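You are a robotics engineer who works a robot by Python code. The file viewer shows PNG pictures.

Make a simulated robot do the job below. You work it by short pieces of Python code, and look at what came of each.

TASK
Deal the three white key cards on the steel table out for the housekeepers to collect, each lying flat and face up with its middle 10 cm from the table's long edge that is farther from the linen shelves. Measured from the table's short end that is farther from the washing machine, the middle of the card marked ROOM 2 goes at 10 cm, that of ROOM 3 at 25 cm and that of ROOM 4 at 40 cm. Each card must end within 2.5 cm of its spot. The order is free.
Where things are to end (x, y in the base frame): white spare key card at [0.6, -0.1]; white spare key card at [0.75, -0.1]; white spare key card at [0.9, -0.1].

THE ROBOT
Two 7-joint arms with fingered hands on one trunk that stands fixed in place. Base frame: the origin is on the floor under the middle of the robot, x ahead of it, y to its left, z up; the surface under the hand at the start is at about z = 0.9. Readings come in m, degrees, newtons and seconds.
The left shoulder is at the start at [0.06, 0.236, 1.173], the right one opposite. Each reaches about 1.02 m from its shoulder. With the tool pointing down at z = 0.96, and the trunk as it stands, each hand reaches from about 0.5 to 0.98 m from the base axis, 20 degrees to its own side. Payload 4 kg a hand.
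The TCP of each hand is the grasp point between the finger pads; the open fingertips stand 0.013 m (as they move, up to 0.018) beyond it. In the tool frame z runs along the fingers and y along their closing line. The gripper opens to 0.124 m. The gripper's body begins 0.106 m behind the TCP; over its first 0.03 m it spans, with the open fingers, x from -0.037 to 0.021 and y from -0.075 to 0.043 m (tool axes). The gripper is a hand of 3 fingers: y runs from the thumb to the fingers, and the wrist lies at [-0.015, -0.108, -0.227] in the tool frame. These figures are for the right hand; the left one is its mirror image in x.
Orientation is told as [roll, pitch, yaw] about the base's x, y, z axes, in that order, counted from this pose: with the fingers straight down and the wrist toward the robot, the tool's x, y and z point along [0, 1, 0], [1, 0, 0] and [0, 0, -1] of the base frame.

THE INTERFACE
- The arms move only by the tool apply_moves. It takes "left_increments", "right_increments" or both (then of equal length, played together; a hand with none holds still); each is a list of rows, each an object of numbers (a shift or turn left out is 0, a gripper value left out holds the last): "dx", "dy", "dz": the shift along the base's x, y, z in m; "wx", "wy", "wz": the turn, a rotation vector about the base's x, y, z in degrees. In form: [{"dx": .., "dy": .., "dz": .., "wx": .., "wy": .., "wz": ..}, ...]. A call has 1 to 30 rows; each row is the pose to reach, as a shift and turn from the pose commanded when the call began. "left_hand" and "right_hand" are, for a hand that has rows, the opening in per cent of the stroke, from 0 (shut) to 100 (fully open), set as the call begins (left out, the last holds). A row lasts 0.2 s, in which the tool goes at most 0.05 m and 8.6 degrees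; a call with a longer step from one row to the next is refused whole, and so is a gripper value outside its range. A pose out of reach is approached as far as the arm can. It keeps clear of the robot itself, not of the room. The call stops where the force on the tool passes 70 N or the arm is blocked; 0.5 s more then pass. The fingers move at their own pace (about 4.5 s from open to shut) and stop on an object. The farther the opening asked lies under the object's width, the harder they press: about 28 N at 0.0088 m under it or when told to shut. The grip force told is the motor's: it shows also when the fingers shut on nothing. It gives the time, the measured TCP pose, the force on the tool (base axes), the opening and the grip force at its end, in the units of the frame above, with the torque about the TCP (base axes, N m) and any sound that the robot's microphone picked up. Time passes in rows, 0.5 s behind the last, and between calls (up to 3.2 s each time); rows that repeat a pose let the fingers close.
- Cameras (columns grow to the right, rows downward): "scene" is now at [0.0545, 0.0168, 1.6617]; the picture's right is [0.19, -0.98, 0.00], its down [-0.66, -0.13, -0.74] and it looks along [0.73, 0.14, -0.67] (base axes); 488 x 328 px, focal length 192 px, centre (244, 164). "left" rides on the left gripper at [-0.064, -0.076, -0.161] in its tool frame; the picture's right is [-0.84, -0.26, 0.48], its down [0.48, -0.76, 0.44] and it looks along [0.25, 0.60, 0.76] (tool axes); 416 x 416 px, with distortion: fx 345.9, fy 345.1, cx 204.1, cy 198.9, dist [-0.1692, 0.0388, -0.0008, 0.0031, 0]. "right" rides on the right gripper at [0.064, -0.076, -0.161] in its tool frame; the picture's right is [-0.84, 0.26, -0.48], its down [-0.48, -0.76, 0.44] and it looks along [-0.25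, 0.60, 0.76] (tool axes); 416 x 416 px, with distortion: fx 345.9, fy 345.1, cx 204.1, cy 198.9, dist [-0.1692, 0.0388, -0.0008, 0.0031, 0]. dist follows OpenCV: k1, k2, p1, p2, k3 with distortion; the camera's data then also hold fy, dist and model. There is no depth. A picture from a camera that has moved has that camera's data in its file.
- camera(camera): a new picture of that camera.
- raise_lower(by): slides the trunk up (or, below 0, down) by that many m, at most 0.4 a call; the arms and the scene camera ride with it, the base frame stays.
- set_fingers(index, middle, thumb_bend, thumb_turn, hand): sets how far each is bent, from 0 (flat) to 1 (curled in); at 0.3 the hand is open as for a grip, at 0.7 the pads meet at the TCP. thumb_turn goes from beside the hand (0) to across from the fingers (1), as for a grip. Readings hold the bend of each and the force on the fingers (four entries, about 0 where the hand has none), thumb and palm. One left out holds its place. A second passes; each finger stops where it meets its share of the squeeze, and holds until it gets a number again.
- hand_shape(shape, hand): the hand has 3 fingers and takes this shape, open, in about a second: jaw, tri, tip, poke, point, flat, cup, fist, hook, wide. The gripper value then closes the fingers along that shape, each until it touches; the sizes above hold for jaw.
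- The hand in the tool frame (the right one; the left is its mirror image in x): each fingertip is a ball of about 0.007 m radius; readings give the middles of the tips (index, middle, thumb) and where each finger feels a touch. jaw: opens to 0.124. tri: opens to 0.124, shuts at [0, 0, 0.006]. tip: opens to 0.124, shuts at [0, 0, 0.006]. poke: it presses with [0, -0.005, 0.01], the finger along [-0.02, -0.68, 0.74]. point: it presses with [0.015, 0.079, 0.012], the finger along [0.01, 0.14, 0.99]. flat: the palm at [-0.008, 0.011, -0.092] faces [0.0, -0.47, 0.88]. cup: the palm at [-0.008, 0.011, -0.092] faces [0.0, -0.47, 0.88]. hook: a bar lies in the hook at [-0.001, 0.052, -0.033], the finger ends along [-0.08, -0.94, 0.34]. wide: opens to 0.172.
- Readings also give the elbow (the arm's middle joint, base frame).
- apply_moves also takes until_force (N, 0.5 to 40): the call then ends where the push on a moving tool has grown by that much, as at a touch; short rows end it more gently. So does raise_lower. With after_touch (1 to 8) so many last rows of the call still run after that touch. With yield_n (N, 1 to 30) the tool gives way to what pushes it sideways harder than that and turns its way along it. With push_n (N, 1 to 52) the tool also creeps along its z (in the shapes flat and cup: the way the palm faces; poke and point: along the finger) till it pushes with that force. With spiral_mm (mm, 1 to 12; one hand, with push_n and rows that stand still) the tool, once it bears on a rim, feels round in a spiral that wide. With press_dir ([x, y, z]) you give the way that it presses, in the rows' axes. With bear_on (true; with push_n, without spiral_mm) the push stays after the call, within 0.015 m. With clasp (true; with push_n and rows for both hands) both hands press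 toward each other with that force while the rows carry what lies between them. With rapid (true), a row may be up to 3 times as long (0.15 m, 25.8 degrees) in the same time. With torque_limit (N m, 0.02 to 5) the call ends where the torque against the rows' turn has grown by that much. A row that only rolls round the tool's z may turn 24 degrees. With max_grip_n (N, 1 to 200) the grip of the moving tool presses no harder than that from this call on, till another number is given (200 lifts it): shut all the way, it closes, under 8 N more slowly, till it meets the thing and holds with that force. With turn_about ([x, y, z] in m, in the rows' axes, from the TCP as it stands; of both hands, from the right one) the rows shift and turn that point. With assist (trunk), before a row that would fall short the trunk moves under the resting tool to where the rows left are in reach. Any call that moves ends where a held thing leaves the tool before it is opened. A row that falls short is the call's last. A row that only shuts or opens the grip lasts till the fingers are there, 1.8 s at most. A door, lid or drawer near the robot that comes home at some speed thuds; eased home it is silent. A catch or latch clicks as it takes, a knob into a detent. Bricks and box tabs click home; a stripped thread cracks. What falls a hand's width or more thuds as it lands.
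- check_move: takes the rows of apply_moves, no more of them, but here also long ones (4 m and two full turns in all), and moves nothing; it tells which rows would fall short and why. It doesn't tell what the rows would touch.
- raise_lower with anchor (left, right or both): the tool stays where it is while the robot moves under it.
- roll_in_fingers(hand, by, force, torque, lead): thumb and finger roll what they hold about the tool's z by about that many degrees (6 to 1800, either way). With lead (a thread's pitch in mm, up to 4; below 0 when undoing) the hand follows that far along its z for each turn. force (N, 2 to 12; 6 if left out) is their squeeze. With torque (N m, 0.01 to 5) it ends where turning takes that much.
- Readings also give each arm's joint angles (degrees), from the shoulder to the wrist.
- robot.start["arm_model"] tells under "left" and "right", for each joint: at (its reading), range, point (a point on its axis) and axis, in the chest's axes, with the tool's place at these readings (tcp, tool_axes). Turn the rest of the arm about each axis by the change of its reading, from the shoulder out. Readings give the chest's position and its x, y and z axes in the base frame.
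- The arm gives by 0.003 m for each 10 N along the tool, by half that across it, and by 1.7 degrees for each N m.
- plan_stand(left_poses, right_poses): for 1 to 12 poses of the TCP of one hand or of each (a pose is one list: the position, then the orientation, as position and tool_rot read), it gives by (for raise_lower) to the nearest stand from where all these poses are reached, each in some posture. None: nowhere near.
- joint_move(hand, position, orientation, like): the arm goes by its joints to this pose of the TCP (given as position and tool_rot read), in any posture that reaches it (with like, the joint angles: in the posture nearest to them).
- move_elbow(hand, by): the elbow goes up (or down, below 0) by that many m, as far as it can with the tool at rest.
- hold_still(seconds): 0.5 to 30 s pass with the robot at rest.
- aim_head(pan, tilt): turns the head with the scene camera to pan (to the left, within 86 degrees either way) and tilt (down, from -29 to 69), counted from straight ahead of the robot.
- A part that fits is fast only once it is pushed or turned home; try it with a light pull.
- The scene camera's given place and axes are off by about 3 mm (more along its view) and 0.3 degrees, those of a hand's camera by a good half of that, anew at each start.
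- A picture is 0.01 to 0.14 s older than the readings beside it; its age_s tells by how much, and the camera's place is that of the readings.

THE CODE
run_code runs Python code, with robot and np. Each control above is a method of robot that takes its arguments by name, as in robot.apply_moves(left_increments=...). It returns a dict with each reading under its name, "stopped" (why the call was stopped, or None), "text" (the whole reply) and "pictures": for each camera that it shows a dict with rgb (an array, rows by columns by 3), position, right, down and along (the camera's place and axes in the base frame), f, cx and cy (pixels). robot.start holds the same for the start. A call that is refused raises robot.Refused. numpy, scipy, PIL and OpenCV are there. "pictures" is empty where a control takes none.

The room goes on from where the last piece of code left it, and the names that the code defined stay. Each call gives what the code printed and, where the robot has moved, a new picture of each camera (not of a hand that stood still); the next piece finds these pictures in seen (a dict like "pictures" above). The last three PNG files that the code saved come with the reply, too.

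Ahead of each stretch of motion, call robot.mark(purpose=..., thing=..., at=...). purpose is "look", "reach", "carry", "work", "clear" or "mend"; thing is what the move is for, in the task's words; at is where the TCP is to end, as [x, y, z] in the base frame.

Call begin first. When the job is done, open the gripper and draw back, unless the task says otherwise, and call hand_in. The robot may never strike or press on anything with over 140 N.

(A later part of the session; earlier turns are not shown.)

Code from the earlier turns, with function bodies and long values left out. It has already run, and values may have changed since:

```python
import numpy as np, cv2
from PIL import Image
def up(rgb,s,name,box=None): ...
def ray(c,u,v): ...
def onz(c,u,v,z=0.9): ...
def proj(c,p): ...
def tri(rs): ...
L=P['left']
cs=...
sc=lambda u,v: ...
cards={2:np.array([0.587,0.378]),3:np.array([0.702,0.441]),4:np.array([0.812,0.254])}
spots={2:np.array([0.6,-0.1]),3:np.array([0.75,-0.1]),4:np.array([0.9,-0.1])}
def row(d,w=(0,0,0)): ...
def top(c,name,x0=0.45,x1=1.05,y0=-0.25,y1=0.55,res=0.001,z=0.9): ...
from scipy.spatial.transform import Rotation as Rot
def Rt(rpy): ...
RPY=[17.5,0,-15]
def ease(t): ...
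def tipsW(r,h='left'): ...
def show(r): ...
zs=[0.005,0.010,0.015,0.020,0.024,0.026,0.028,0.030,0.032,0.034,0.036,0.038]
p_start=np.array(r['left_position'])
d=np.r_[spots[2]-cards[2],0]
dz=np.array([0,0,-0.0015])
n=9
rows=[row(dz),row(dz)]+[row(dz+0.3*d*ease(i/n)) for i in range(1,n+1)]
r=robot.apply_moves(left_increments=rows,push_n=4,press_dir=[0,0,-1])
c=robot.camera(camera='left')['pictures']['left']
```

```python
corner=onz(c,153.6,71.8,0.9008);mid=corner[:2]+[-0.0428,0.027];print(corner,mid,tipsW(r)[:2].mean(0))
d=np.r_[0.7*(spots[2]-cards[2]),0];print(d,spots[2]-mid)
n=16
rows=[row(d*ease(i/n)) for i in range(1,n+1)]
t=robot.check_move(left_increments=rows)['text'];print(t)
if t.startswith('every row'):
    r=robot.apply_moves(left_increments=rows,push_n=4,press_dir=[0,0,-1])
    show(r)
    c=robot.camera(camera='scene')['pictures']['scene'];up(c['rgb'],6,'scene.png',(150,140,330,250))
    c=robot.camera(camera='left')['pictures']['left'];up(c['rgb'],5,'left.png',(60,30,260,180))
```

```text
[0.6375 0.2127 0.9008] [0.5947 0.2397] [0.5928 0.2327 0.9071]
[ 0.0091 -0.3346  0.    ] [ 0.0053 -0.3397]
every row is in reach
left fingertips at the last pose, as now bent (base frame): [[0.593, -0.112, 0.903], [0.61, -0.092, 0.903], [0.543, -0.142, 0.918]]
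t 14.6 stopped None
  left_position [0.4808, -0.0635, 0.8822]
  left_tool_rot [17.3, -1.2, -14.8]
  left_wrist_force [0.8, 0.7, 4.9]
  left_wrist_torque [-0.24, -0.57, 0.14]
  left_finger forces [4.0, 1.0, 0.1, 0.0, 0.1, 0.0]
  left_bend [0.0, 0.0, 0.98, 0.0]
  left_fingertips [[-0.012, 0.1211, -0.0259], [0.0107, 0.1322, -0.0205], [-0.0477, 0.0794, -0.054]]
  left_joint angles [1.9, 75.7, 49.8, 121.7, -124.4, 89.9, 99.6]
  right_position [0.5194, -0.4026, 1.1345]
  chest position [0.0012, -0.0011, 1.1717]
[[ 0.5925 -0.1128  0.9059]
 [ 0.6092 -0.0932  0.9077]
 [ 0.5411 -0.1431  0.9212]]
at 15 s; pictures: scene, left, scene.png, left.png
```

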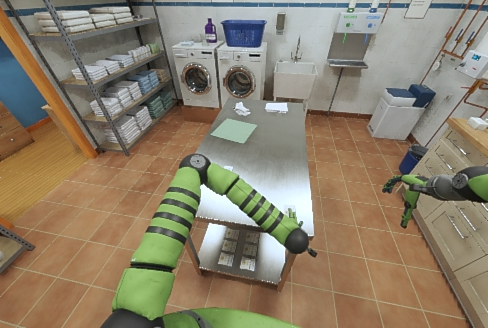

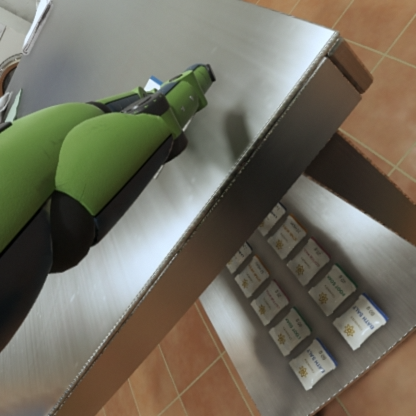

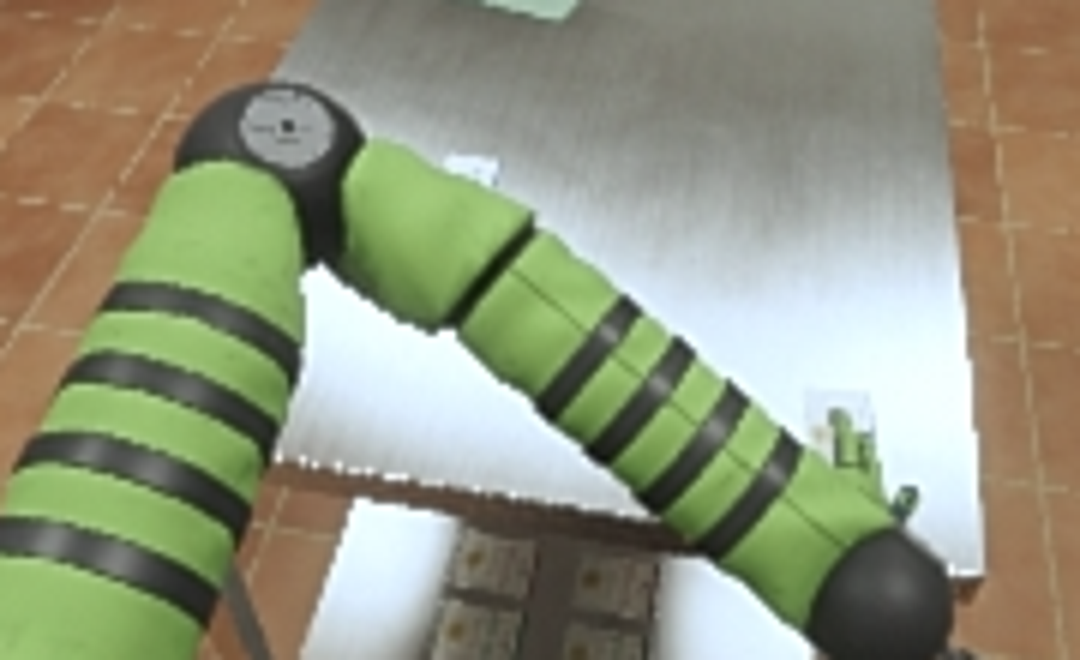

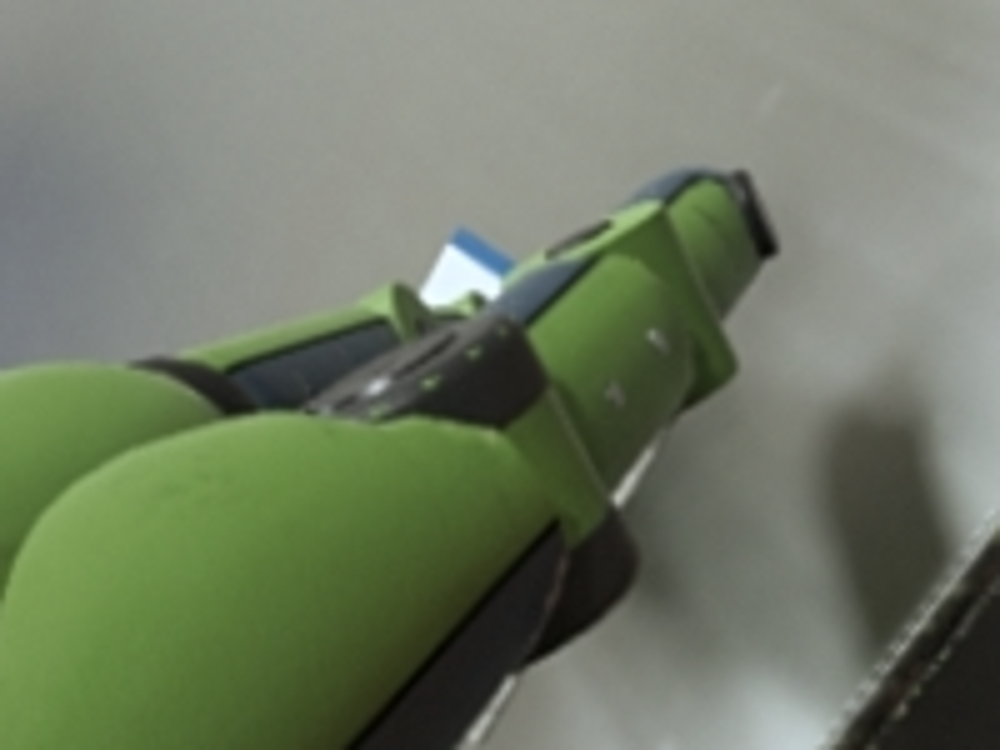

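```python
corner=onz(c,151.8,75,0.9008);print(corner,corner[:2]+[-0.0428,0.027])
print('table corner',onz(c,336,32))
s=seen['scene']
for u,v in ((806,392),(870,392)): print(onz(s,150+(u+.5)/6-.5,140+(v+.5)/6-.5))
top(c,'topL.png',0.48,0.72,-0.22,0.02,0.0004);print(r['text'])
```

```text
[ 0.6466 -0.1201  0.9008] [ 0.6038 -0.0931]
table corner [ 0.5031 -0.1974  0.9   ]
[ 0.6341 -0.0686  0.9   ]
[ 0.6436 -0.1188  0.9   ]
time_s: 14.6
left_position: [0.4808, -0.0635, 0.8822]
left_tool_rot: [17.3, -1.2, -14.8]
left_wrist_force: [0.8, 0.7, 4.9]
left_wrist_torque: [-0.24, -0.57, 0.14]
left_grip_width: 0.0
left_gripper_force: 0.1
left_shape: flat
left_bend: [0.0, 0.0, 0.98, 0.0]
left_finger forces: [4.0, 1.0, 0.1, 0.0, 0.1, 0.0]
left_fingertips: [[-0.012, 0.1211, -0.0259], [0.0107, 0.1322, -0.0205], [-0.0477, 0.0794, -0.054]]
left_touch: [[-0.0131, 0.1212, -0.0219], [0.0093, 0.1318, -0.0137], -]
left_joint angles: [1.9, 75.7, 49.8, 121.7, -124.4, 89.9, 99.6]
left_elbow: [0.4539, 0.2472, 1.2509]
right_position: [0.5194, -0.4026, 1.1345]
right_tool_rot: [0.0, 0.1, 0.0]
right_wrist_force: [-0.5, 0.7, 0.4]
right_wrist_torque: [-0.02, -0.02, -0.02]
right_grip_width: 0.1235
right_gripper_force: 0.1
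right_shape: jaw
right_bend: [0.3, 0.3, 0.3, 0.98]
right_finger forces: [0.0, 0.0, 0.0, 0.1, 0.0, 0.0]
right_fingertips: [[0.0079, 0.0686, 0.0051], [-0.0084, 0.0685, 0.0049], [-0.0004, -0.0682, 0.0025]]
right_joint angles: [-38.0, -2.8, -53.2, 122.8, -24.4, 19.3, -2.6]
right_elbow: [0.0786, -0.3954, 1.5405]
left joints allow a turn about the tool's z of: [250.0, -90.0]
trunk travel left (down, up): [-0.536, 0.054]
chest position: [0.0012, -0.0011, 1.1717]
chest axes: [[1.0, 0.0, -0.0016], [0.0, 1.0, 0.0008], [0.0016, -0.0008, 1.0]]
head pan, tilt: [10.8, 41.9]
at 15 s; pictures: topL.png
```

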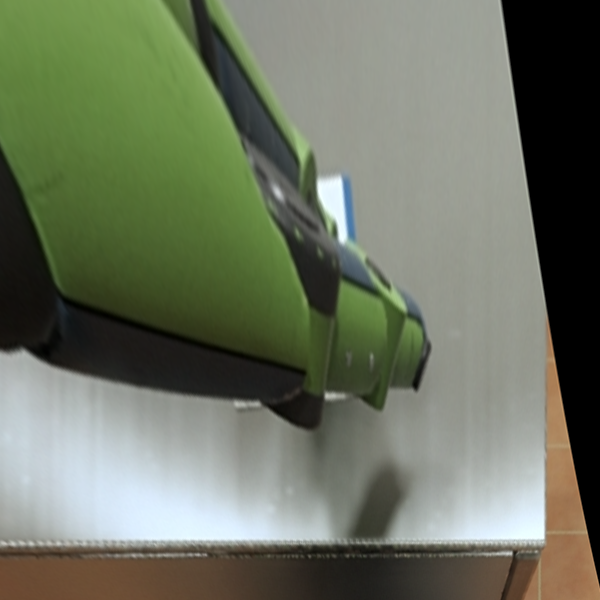

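```python
def cmdpos(r,rpy):
    import ast
    t=robot.check_move(left_increments=[row((0,0,0))])['text']
    T=np.array(ast.literal_eval(t.split('(base frame): ')[1].splitlines()[0]))
    return (T-(Rt(rpy)@np.array(r['left_fingertips']).T).T).mean(0)
tips=np.array([[-0.0112, 0.1216, -0.0273], [0.0107, 0.1322, -0.0205]])
def hop(r,k,rpy0,rpy1,n):
    p0=cmdpos(r,rpy0)
    goal=np.r_[cards[k],0.908+0.012]-Rt(rpy1)@tips.mean(0)
    w=(Rot.from_euler('xyz',rpy1,degrees=True)*Rot.from_euler('xyz',rpy0,degrees=True).inv()).as_rotvec(degrees=True)
    d=goal-p0;print('from',p0,'to',goal)
    rows=[row((0,0,0.008)),row((0,0,0.022))]
    for i in range(1,n+1):
        t=i/n;s=ease(t)
        rows.append(row((d[0]*s,d[1]*s,0.022+(d[2]-0.022)*t+0.035*np.sin(np.pi*t)),w*s))
    t=robot.check_move(left_increments=rows)['text'];print(t)
    assert t.startswith('every row')
    robot.mark(purpose="reach",thing=f"white key card marked ROOM {k}",at=list(map(float,goal-[0,0,0.012])))
    return robot.apply_moves(left_increments=rows)
RPY2=[16,0,-15]
r=hop(r,4,RPY,RPY2,13);show(r)
c=robot.camera(camera='left')['pictures']['left'];top(c,'topL.png',0.69,0.93,0.13,0.37,0.0004)
s=robot.camera(camera='scene')['pictures']['scene'];up(s['rgb'],6,'scene.png',(150,140,330,250))
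```

```text
from [ 0.4815 -0.0619  0.8807] to [0.6912 0.2934 0.8971]
every row is in reach
left fingertips at the last pose, as now bent (base frame): [[0.803, 0.244, 0.919], [0.82, 0.264, 0.92], [0.753, 0.214, 0.936]]
t 18.2 stopped None
  left_position [0.6899, 0.2941, 0.8973]
  left_tool_rot [16.0, -0.2, -15.1]
  left_wrist_force [-0.7, -1.1, 0.2]
  left_wrist_torque [-0.04, -0.01, 0.01]
  left_finger forces [0.0, 0.0, 0.0, 0.0, 0.0, 0.0]
  left_bend [0.0, 0.0, 0.98, 0.0]
  left_fingertips [[-0.0114, 0.1209, -0.0268], [0.0105, 0.1335, -0.0207], [-0.0477, 0.0794, -0.054]]
  left_joint angles [43.6, 56.2, 50.5, 108.1, -124.2, 46.8, 58.3]
  right_position [0.52, -0.4006, 1.1349]
  chest position [0.0011, -0.0004, 1.1735]
[[0.8018 0.2449 0.9203]
 [0.8199 0.2636 0.9206]
 [0.7506 0.2148 0.9363]]
at 18 s; pictures: scene, left, topL.png, scene.png
```

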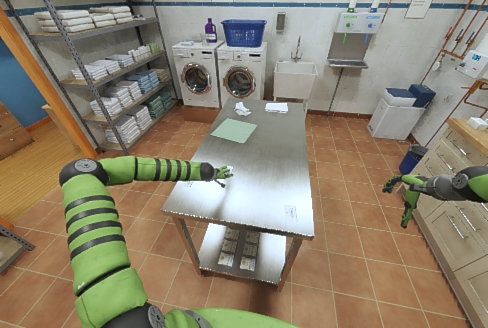

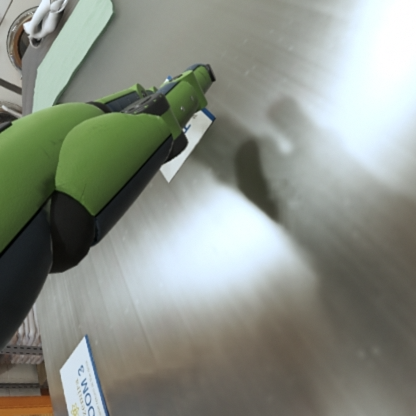

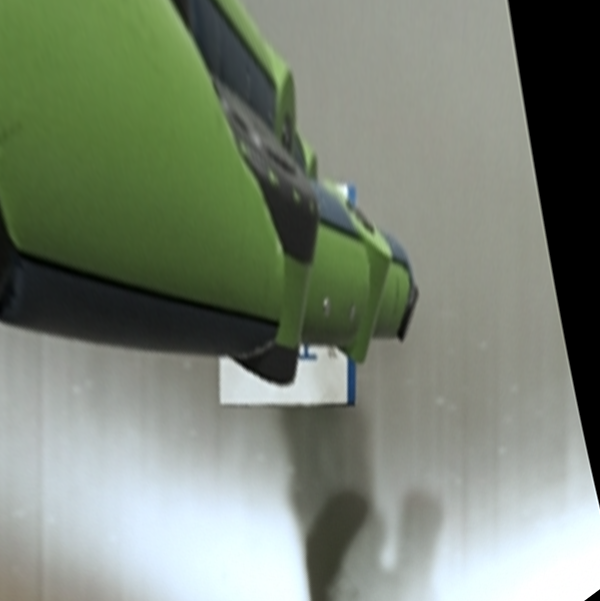

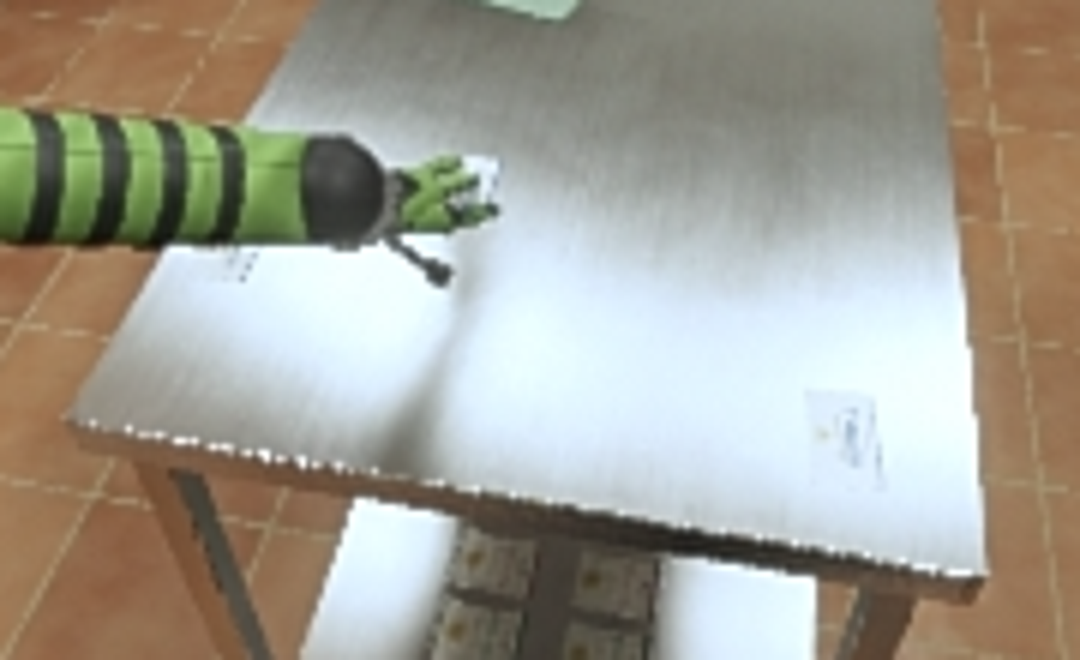

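```python
cards[4]=np.array([0.812,0.255])
def deal(k,n):
    zs=[0.005,0.009,0.012,0.014,0.016,0.018,0.020,0.022,0.024]
    r=robot.apply_moves(left_increments=[row((0,0,-z)) for z in zs],until_force=2.5);show(r)
    assert r['stopped'] and tipsW(r)[:2,2].mean()<0.911
    d=np.r_[spots[k]-cards[k],0];dz=np.array([0,0,-0.0015])
    rows=[row(dz),row(dz)]+[row(dz+d*ease(i/n)) for i in range(1,n+1)]
    t=robot.check_move(left_increments=rows)['text'];print(t)
    assert t.startswith('every row')
    robot.mark(purpose="carry",thing=f"white key card marked ROOM {k}",at=list(map(float,np.array(r['left_position'])+d)))
    r=robot.apply_moves(left_increments=rows,push_n=4,press_dir=[0,0,-1]);show(r)
    return r
r=deal(4,18)
c=robot.camera(camera='left')['pictures']['left'];top(c,'topL.png',0.78,1.02,-0.22,0.02,0.0004,z=0.9008)
s=robot.camera(camera='scene')['pictures']['scene'];up(s['rgb'],6,'scene.png',(150,140,330,250))
```

```text
t 20.1 stopped stopped in row 7 (left hand): the force on the tool changed by as much as was asked; the commanded pose now lies on the row's line, as far along as the tool got
  left_position [0.6922, 0.2947, 0.8834]
  left_tool_rot [15.9, -0.8, -15.2]
  left_wrist_force [1.4, -0.5, 2.7]
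  left_wrist_torque [-0.09, -0.26, -0.04]
  left_finger forces [1.4, 1.1, 0.1, 0.1, 0.0, 0.0]
  left_bend [0.0, 0.0, 0.98, 0.0]
  left_fingertips [[-0.0114, 0.1209, -0.0268], [0.0112, 0.1328, -0.0212], [-0.0477, 0.0794, -0.054]]
  left_joint angles [43.8, 57.8, 49.8, 107.8, -127.1, 46.6, 59.9]
  right_position [0.5201, -0.4008, 1.1347]
  chest position [0.001, -0.0005, 1.1735]
[[0.8038 0.2454 0.9077]
 [0.8213 0.2648 0.9087]
 [0.7524 0.2155 0.9234]]
every row is in reach
left fingertips at the last pose, as now bent (base frame): [[0.891, -0.111, 0.904], [0.909, -0.091, 0.904], [0.841, -0.141, 0.92]]
t 24.8 stopped None
  left_position [0.7803, -0.0631, 0.883]
  left_tool_rot [16.0, -1.1, -14.9]
  left_wrist_force [0.4, 0.1, 5.6]
  left_wrist_torque [-0.28, -0.59, 0.05]
  left_finger forces [5.2, 0.2, 0.1, 0.1, 0.0, 0.0]
  left_bend [0.0, 0.0, 0.98, 0.0]
  left_fingertips [[-0.0122, 0.1203, -0.0249], [0.0103, 0.132, -0.0199], [-0.0477, 0.0794, -0.054]]
  left_joint angles [-0.7, 81.4, 45.5, 68.9, -116.6, 60.3, 60.7]
  right_position [0.5203, -0.4025, 1.135]
  chest position [0.0019, -0.0011, 1.1727]
[[ 0.8914 -0.1119  0.9059]
 [ 0.9086 -0.0927  0.9075]
 [ 0.8407 -0.142   0.9233]]
at 25 s; pictures: scene, left, topL.png, scene.png
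```

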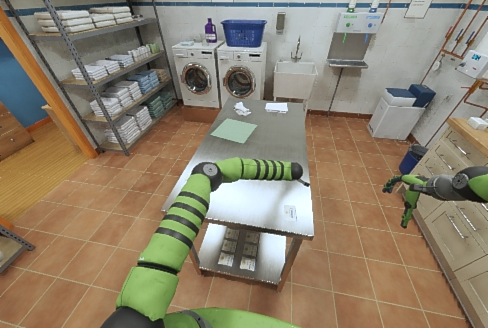

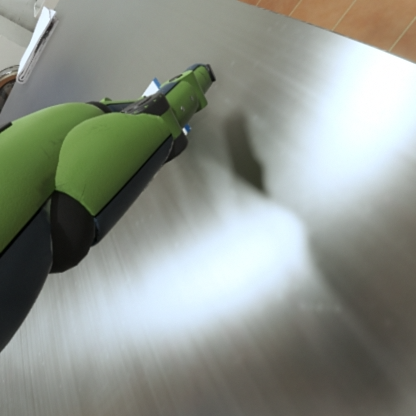

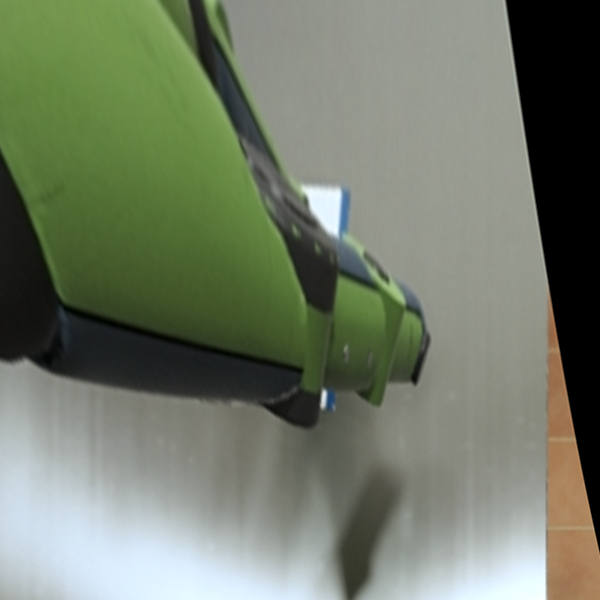

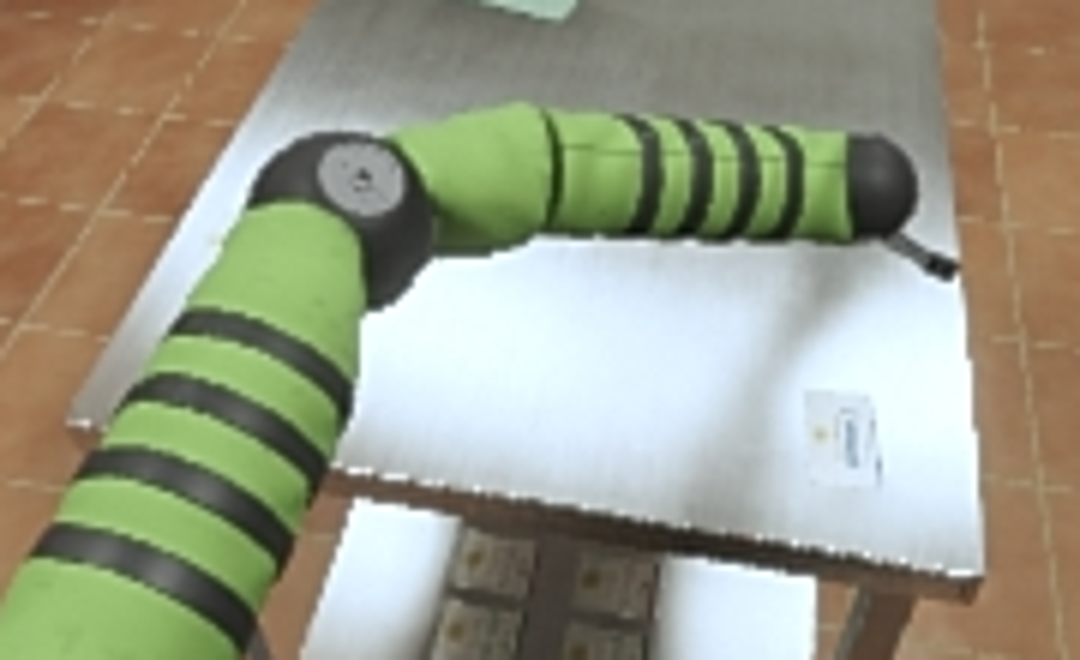

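```python
RPY3=[15,0,-15]
r=hop(r,3,RPY2,RPY3,18);show(r)
c=robot.camera(camera='left')['pictures']['left'];top(c,'topL.png',0.58,0.82,0.32,0.56,0.0004,z=0.9008)
s=robot.camera(camera='scene')['pictures']['scene'];up(s['rgb'],6,'scene.png',(150,140,330,250))
```

```text
from [ 0.7793 -0.0606  0.8806] to [0.5811 0.4801 0.897 ]
every row is in reach
left fingertips at the last pose, as now bent (base frame): [[0.692, 0.431, 0.917], [0.71, 0.45, 0.919], [0.643, 0.401, 0.937]]
t 29.4 stopped None
  left_position [0.5801, 0.4807, 0.8965]
  left_tool_rot [15.1, 0.0, -15.0]
  left_wrist_force [0.2, 0.0, -0.4]
  left_wrist_torque [-0.01, -0.04, 0.01]
  left_finger forces [0.0, 0.0, 0.0, 0.0, 0.1, 0.0]
  left_bend [0.0, 0.0, 0.98, 0.0]
  left_fingertips [[-0.0124, 0.1215, -0.0267], [0.0114, 0.1323, -0.0201], [-0.0477, 0.0794, -0.054]]
  left_joint angles [68.1, 40.5, 47.9, 117.5, -128.5, 23.9, 55.3]
  right_position [0.5197, -0.4007, 1.1356]
  chest position [0.0015, 0.0006, 1.1722]
[[0.6926 0.431  0.919 ]
 [0.7094 0.452  0.9189]
 [0.6412 0.4021 0.9362]]
at 29 s; pictures: scene, left, topL.png, scene.png
```

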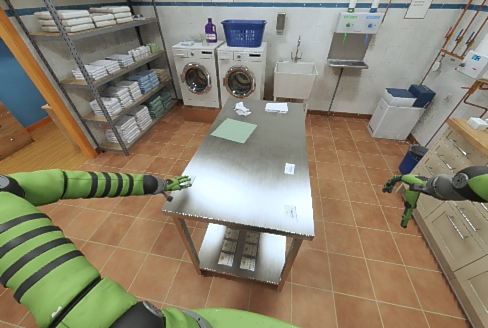

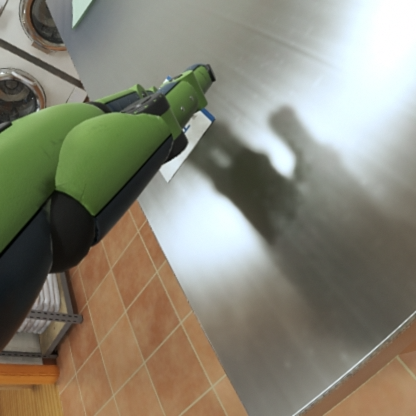

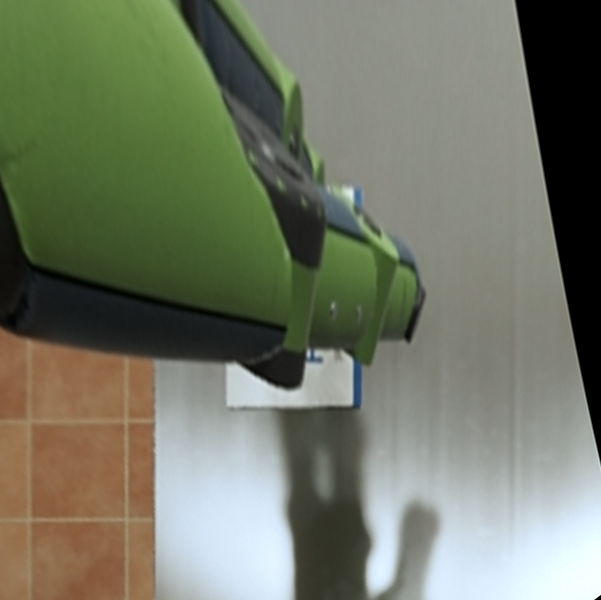

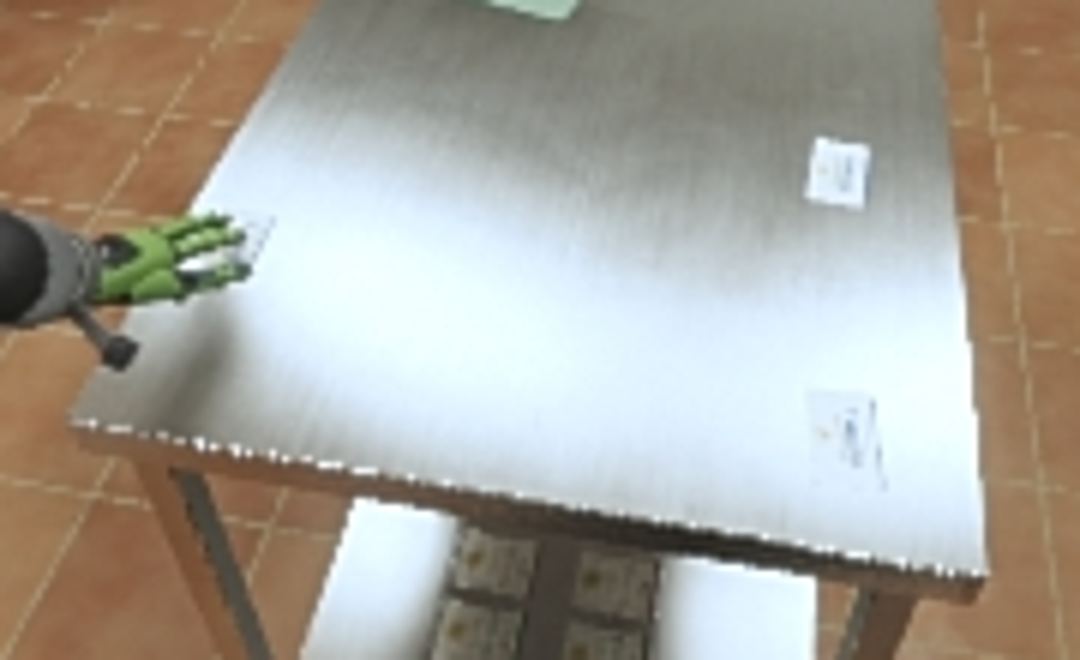

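```python
cards[3]=np.array([0.702,0.442]);spots[3]=np.array([0.75,-0.107])
r=deal(3,25)
c=robot.camera(camera='left')['pictures']['left'];top(c,'topL.png',0.63,0.99,-0.22,0.02,0.0004,z=0.9008)
s=robot.camera(camera='scene')['pictures']['scene'];up(s['rgb'],6,'scene.png',(150,140,330,250))
```

```text
t 31.3 stopped stopped in row 7 (left hand): the force on the tool changed by as much as was asked; the commanded pose now lies on the row's line, as far along as the tool got
  left_position [0.5812, 0.4802, 0.8835]
  left_tool_rot [15.0, -0.6, -15.1]
  left_wrist_force [0.7, 1.0, 0.7]
  left_wrist_torque [-0.07, -0.1, -0.02]
  left_finger forces [0.5, 0.6, 0.1, 0.1, 0.0, 0.1]
  left_bend [0.0, 0.0, 0.98, 0.0]
  left_fingertips [[-0.0124, 0.1215, -0.0267], [0.0109, 0.1331, -0.0211], [-0.0477, 0.0794, -0.054]]
  left_joint angles [69.4, 43.3, 48.9, 117.3, -132.0, 25.1, 56.5]
  right_position [0.5196, -0.4008, 1.1355]
  chest position [0.0015, 0.0005, 1.1722]
[[0.6933 0.4304 0.9074]
 [0.7108 0.4505 0.9081]
 [0.6418 0.4016 0.9241]]
every row is in reach
left fingertips at the last pose, as now bent (base frame): [[0.741, -0.119, 0.905], [0.759, -0.099, 0.905], [0.691, -0.148, 0.921]]
t 37.4 stopped None
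  left_position [0.6288, -0.0692, 0.882]
  left_tool_rot [15.1, -0.9, -15.0]
  left_wrist_force [1.4, 1.3, 3.5]
  left_wrist_torque [-0.17, -0.47, 0.11]
  left_finger forces [1.4, 2.3, 0.1, 0.1, 0.0, 0.0]
  left_bend [0.0, 0.0, 0.98, 0.0]
  left_fingertips [[-0.0124, 0.1215, -0.0267], [0.0113, 0.1321, -0.0197], [-0.0477, 0.0794, -0.054]]
  left_joint angles [5.1, 76.7, 49.9, 100.1, -124.6, 74.8, 81.3]
  right_position [0.5194, -0.4028, 1.1348]
  chest position [0.0027, -0.0004, 1.1725]
[[ 0.7409 -0.1188  0.9065]
 [ 0.7575 -0.0977  0.906 ]
 [ 0.6893 -0.1477  0.923 ]]
at 37 s; pictures: scene, left, topL.png, scene.png
```

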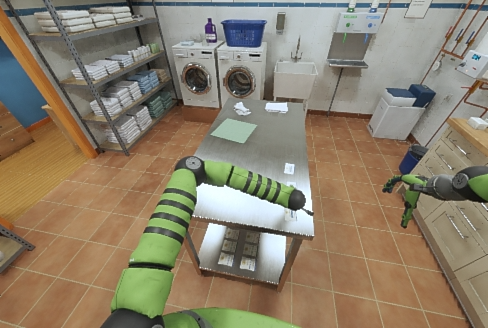

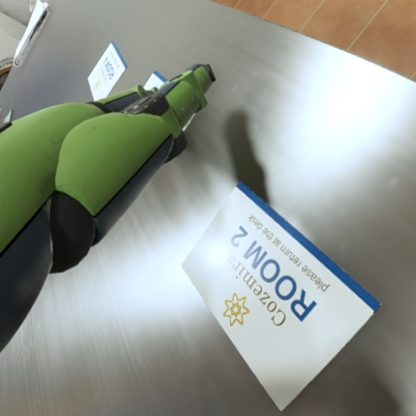

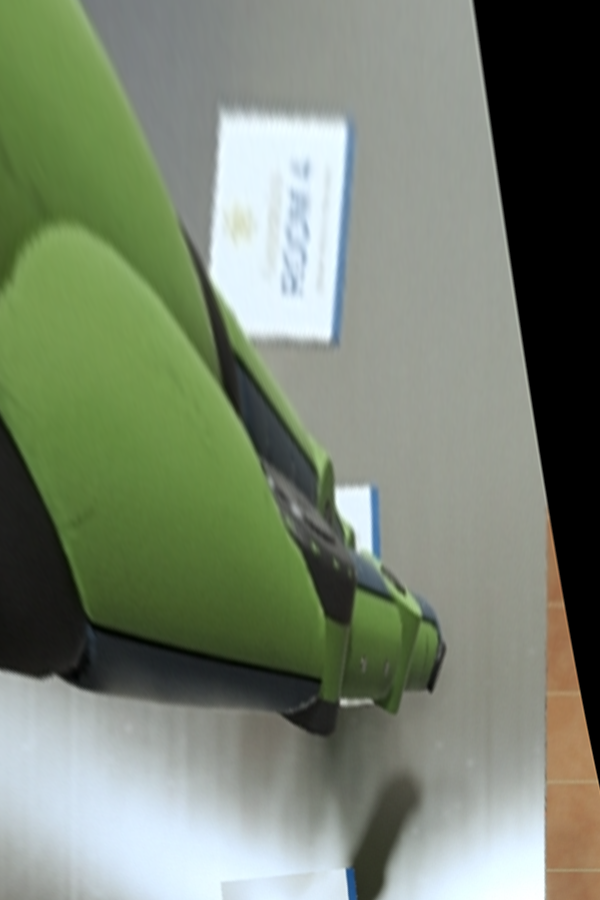

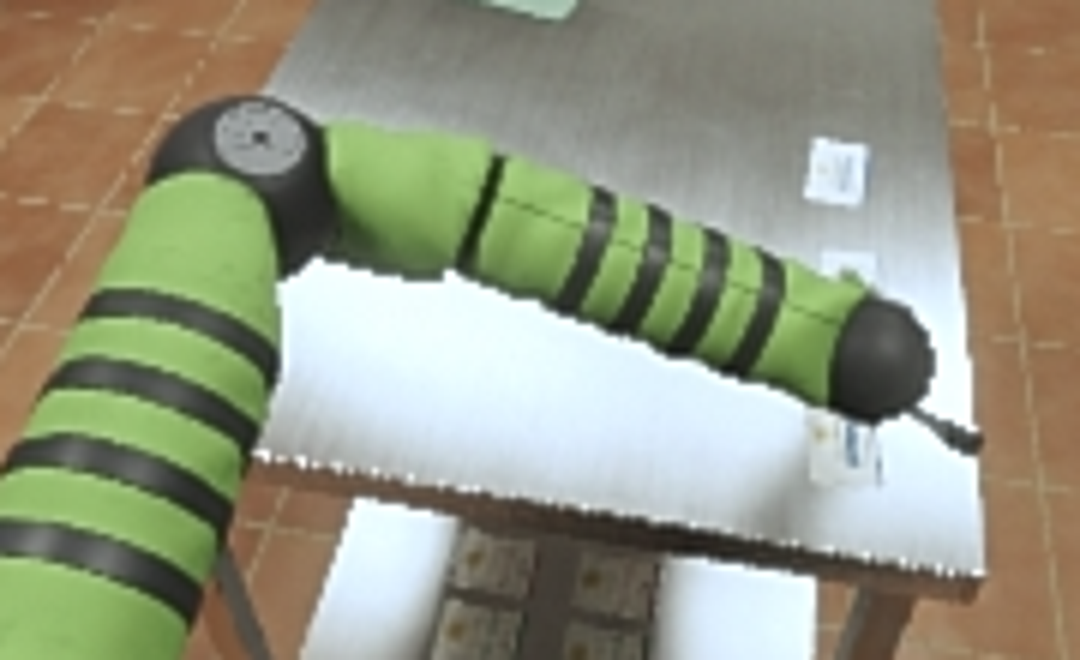

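```python
p0=cmdpos(r,RPY3);goal=np.array([0.56,0.22,1.10]);d=goal-p0;n=13
up0=np.array([0,0,0.03])
rows=[row((0,0,0.008)),row(up0)]+[row(up0+(d-up0)*np.array([ease(i/n),ease(i/n),np.sin(np.pi/2*i/n)])) for i in range(1,n+1)]
t=robot.check_move(left_increments=rows)['text'];print(t);assert t.startswith('every row')
robot.mark(purpose="clear",thing="white key card marked ROOM 3",at=list(map(float,goal)))
r=robot.apply_moves(left_increments=rows,left_hand=100);show(r)
c=robot.camera(camera='left')['pictures']['left'];s=robot.camera(camera='scene')['pictures']['scene']
ims=[]
for cam in (c,s):
    im=top(cam,None,0.46,1.0,-0.24,0.04,0.0006,z=0.9005).copy()
    for x in (0.6,0.75,0.9):
        ctr=(int(round((0.04+0.1)/0.0006)),int(round((1.0-x)/0.0006)))
        cv2.circle(im,ctr,int(0.025/0.0006),(255,0,0),1);cv2.circle(im,ctr,2,(255,0,0),-1)
    ims.append(im)
Image.fromarray(np.hstack(ims)).save('final.png');up(s['rgb'],5,'scene.png',(140,80,340,300))
```

```text
every row is in reach
left fingertips at the last pose, as now bent (base frame): [[0.672, 0.171, 1.123], [0.689, 0.191, 1.122], [0.622, 0.141, 1.14]]
t 40.9 stopped None
  left_position [0.5588, 0.2186, 1.101]
  left_tool_rot [15.1, 0.0, -15.2]
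  left_wrist_force [-0.3, 0.7, -0.3]
  left_wrist_torque [0.0, -0.02, -0.01]
  left_finger forces [0.0, 0.0, 0.1, 0.1, 0.0, 0.0]
  left_bend [0.0, 0.01, 0.98, 0.0]
  left_fingertips [[-0.0124, 0.1215, -0.0267], [0.0105, 0.1287, -0.014], [-0.0477, 0.0794, -0.054]]
  left_joint angles [53.2, 37.0, 81.6, 127.1, -98.2, 61.2, 56.9]
  right_position [0.5204, -0.4021, 1.1344]
  chest position [0.0021, 0.0004, 1.1727]
[[0.6711 0.1685 1.1235]
 [0.6847 0.1911 1.1173]
 [0.6197 0.1398 1.1407]]
at 41 s; pictures: scene, left, final.png, scene.png
```

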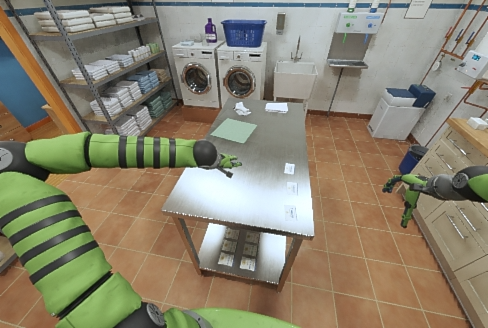

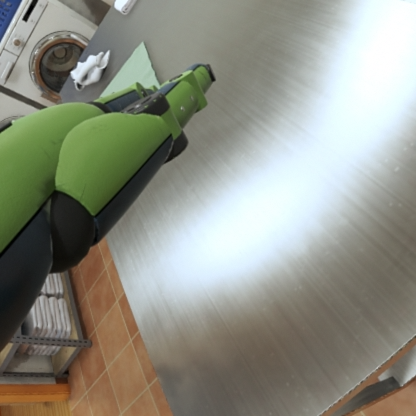

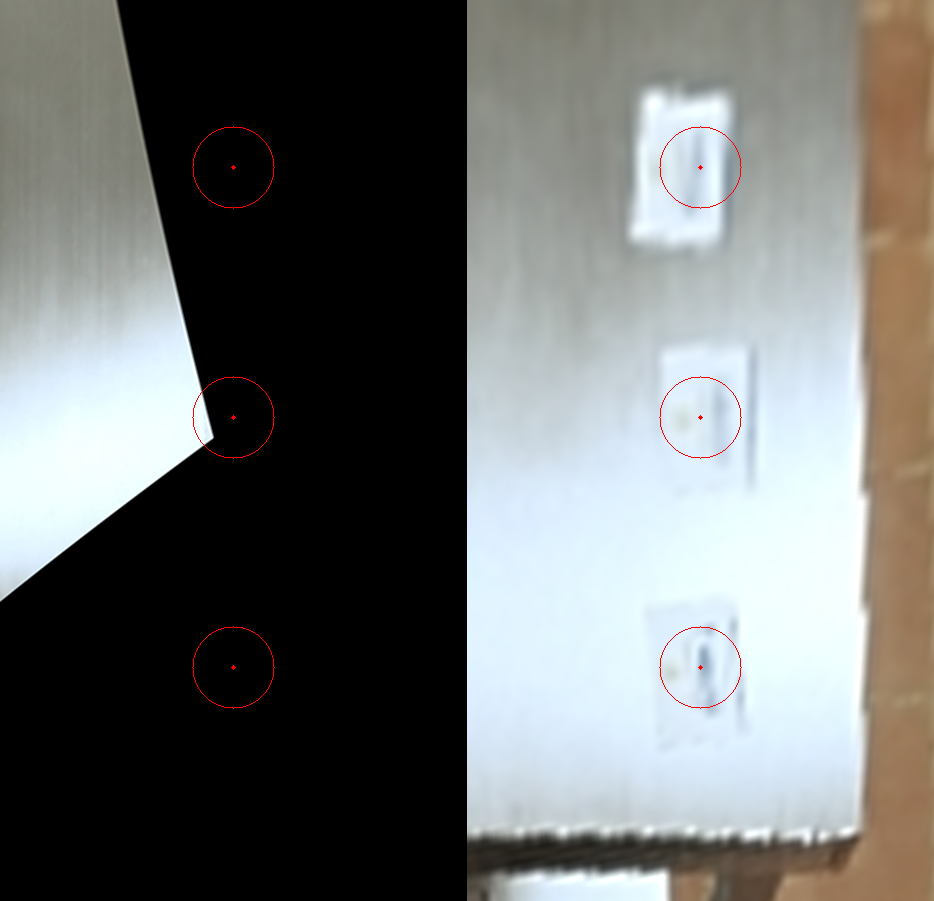

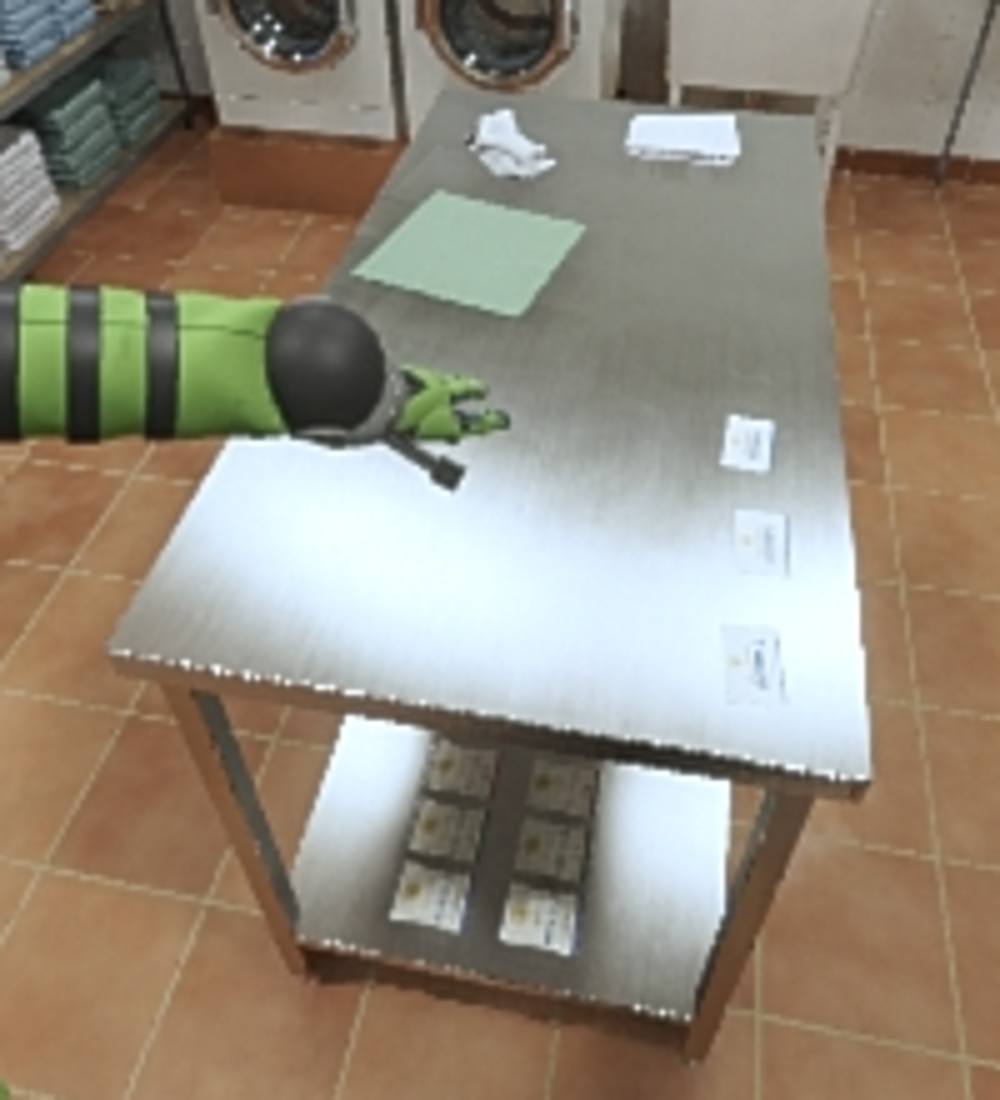

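Request:
hand_in()

```text
Handed in.
```

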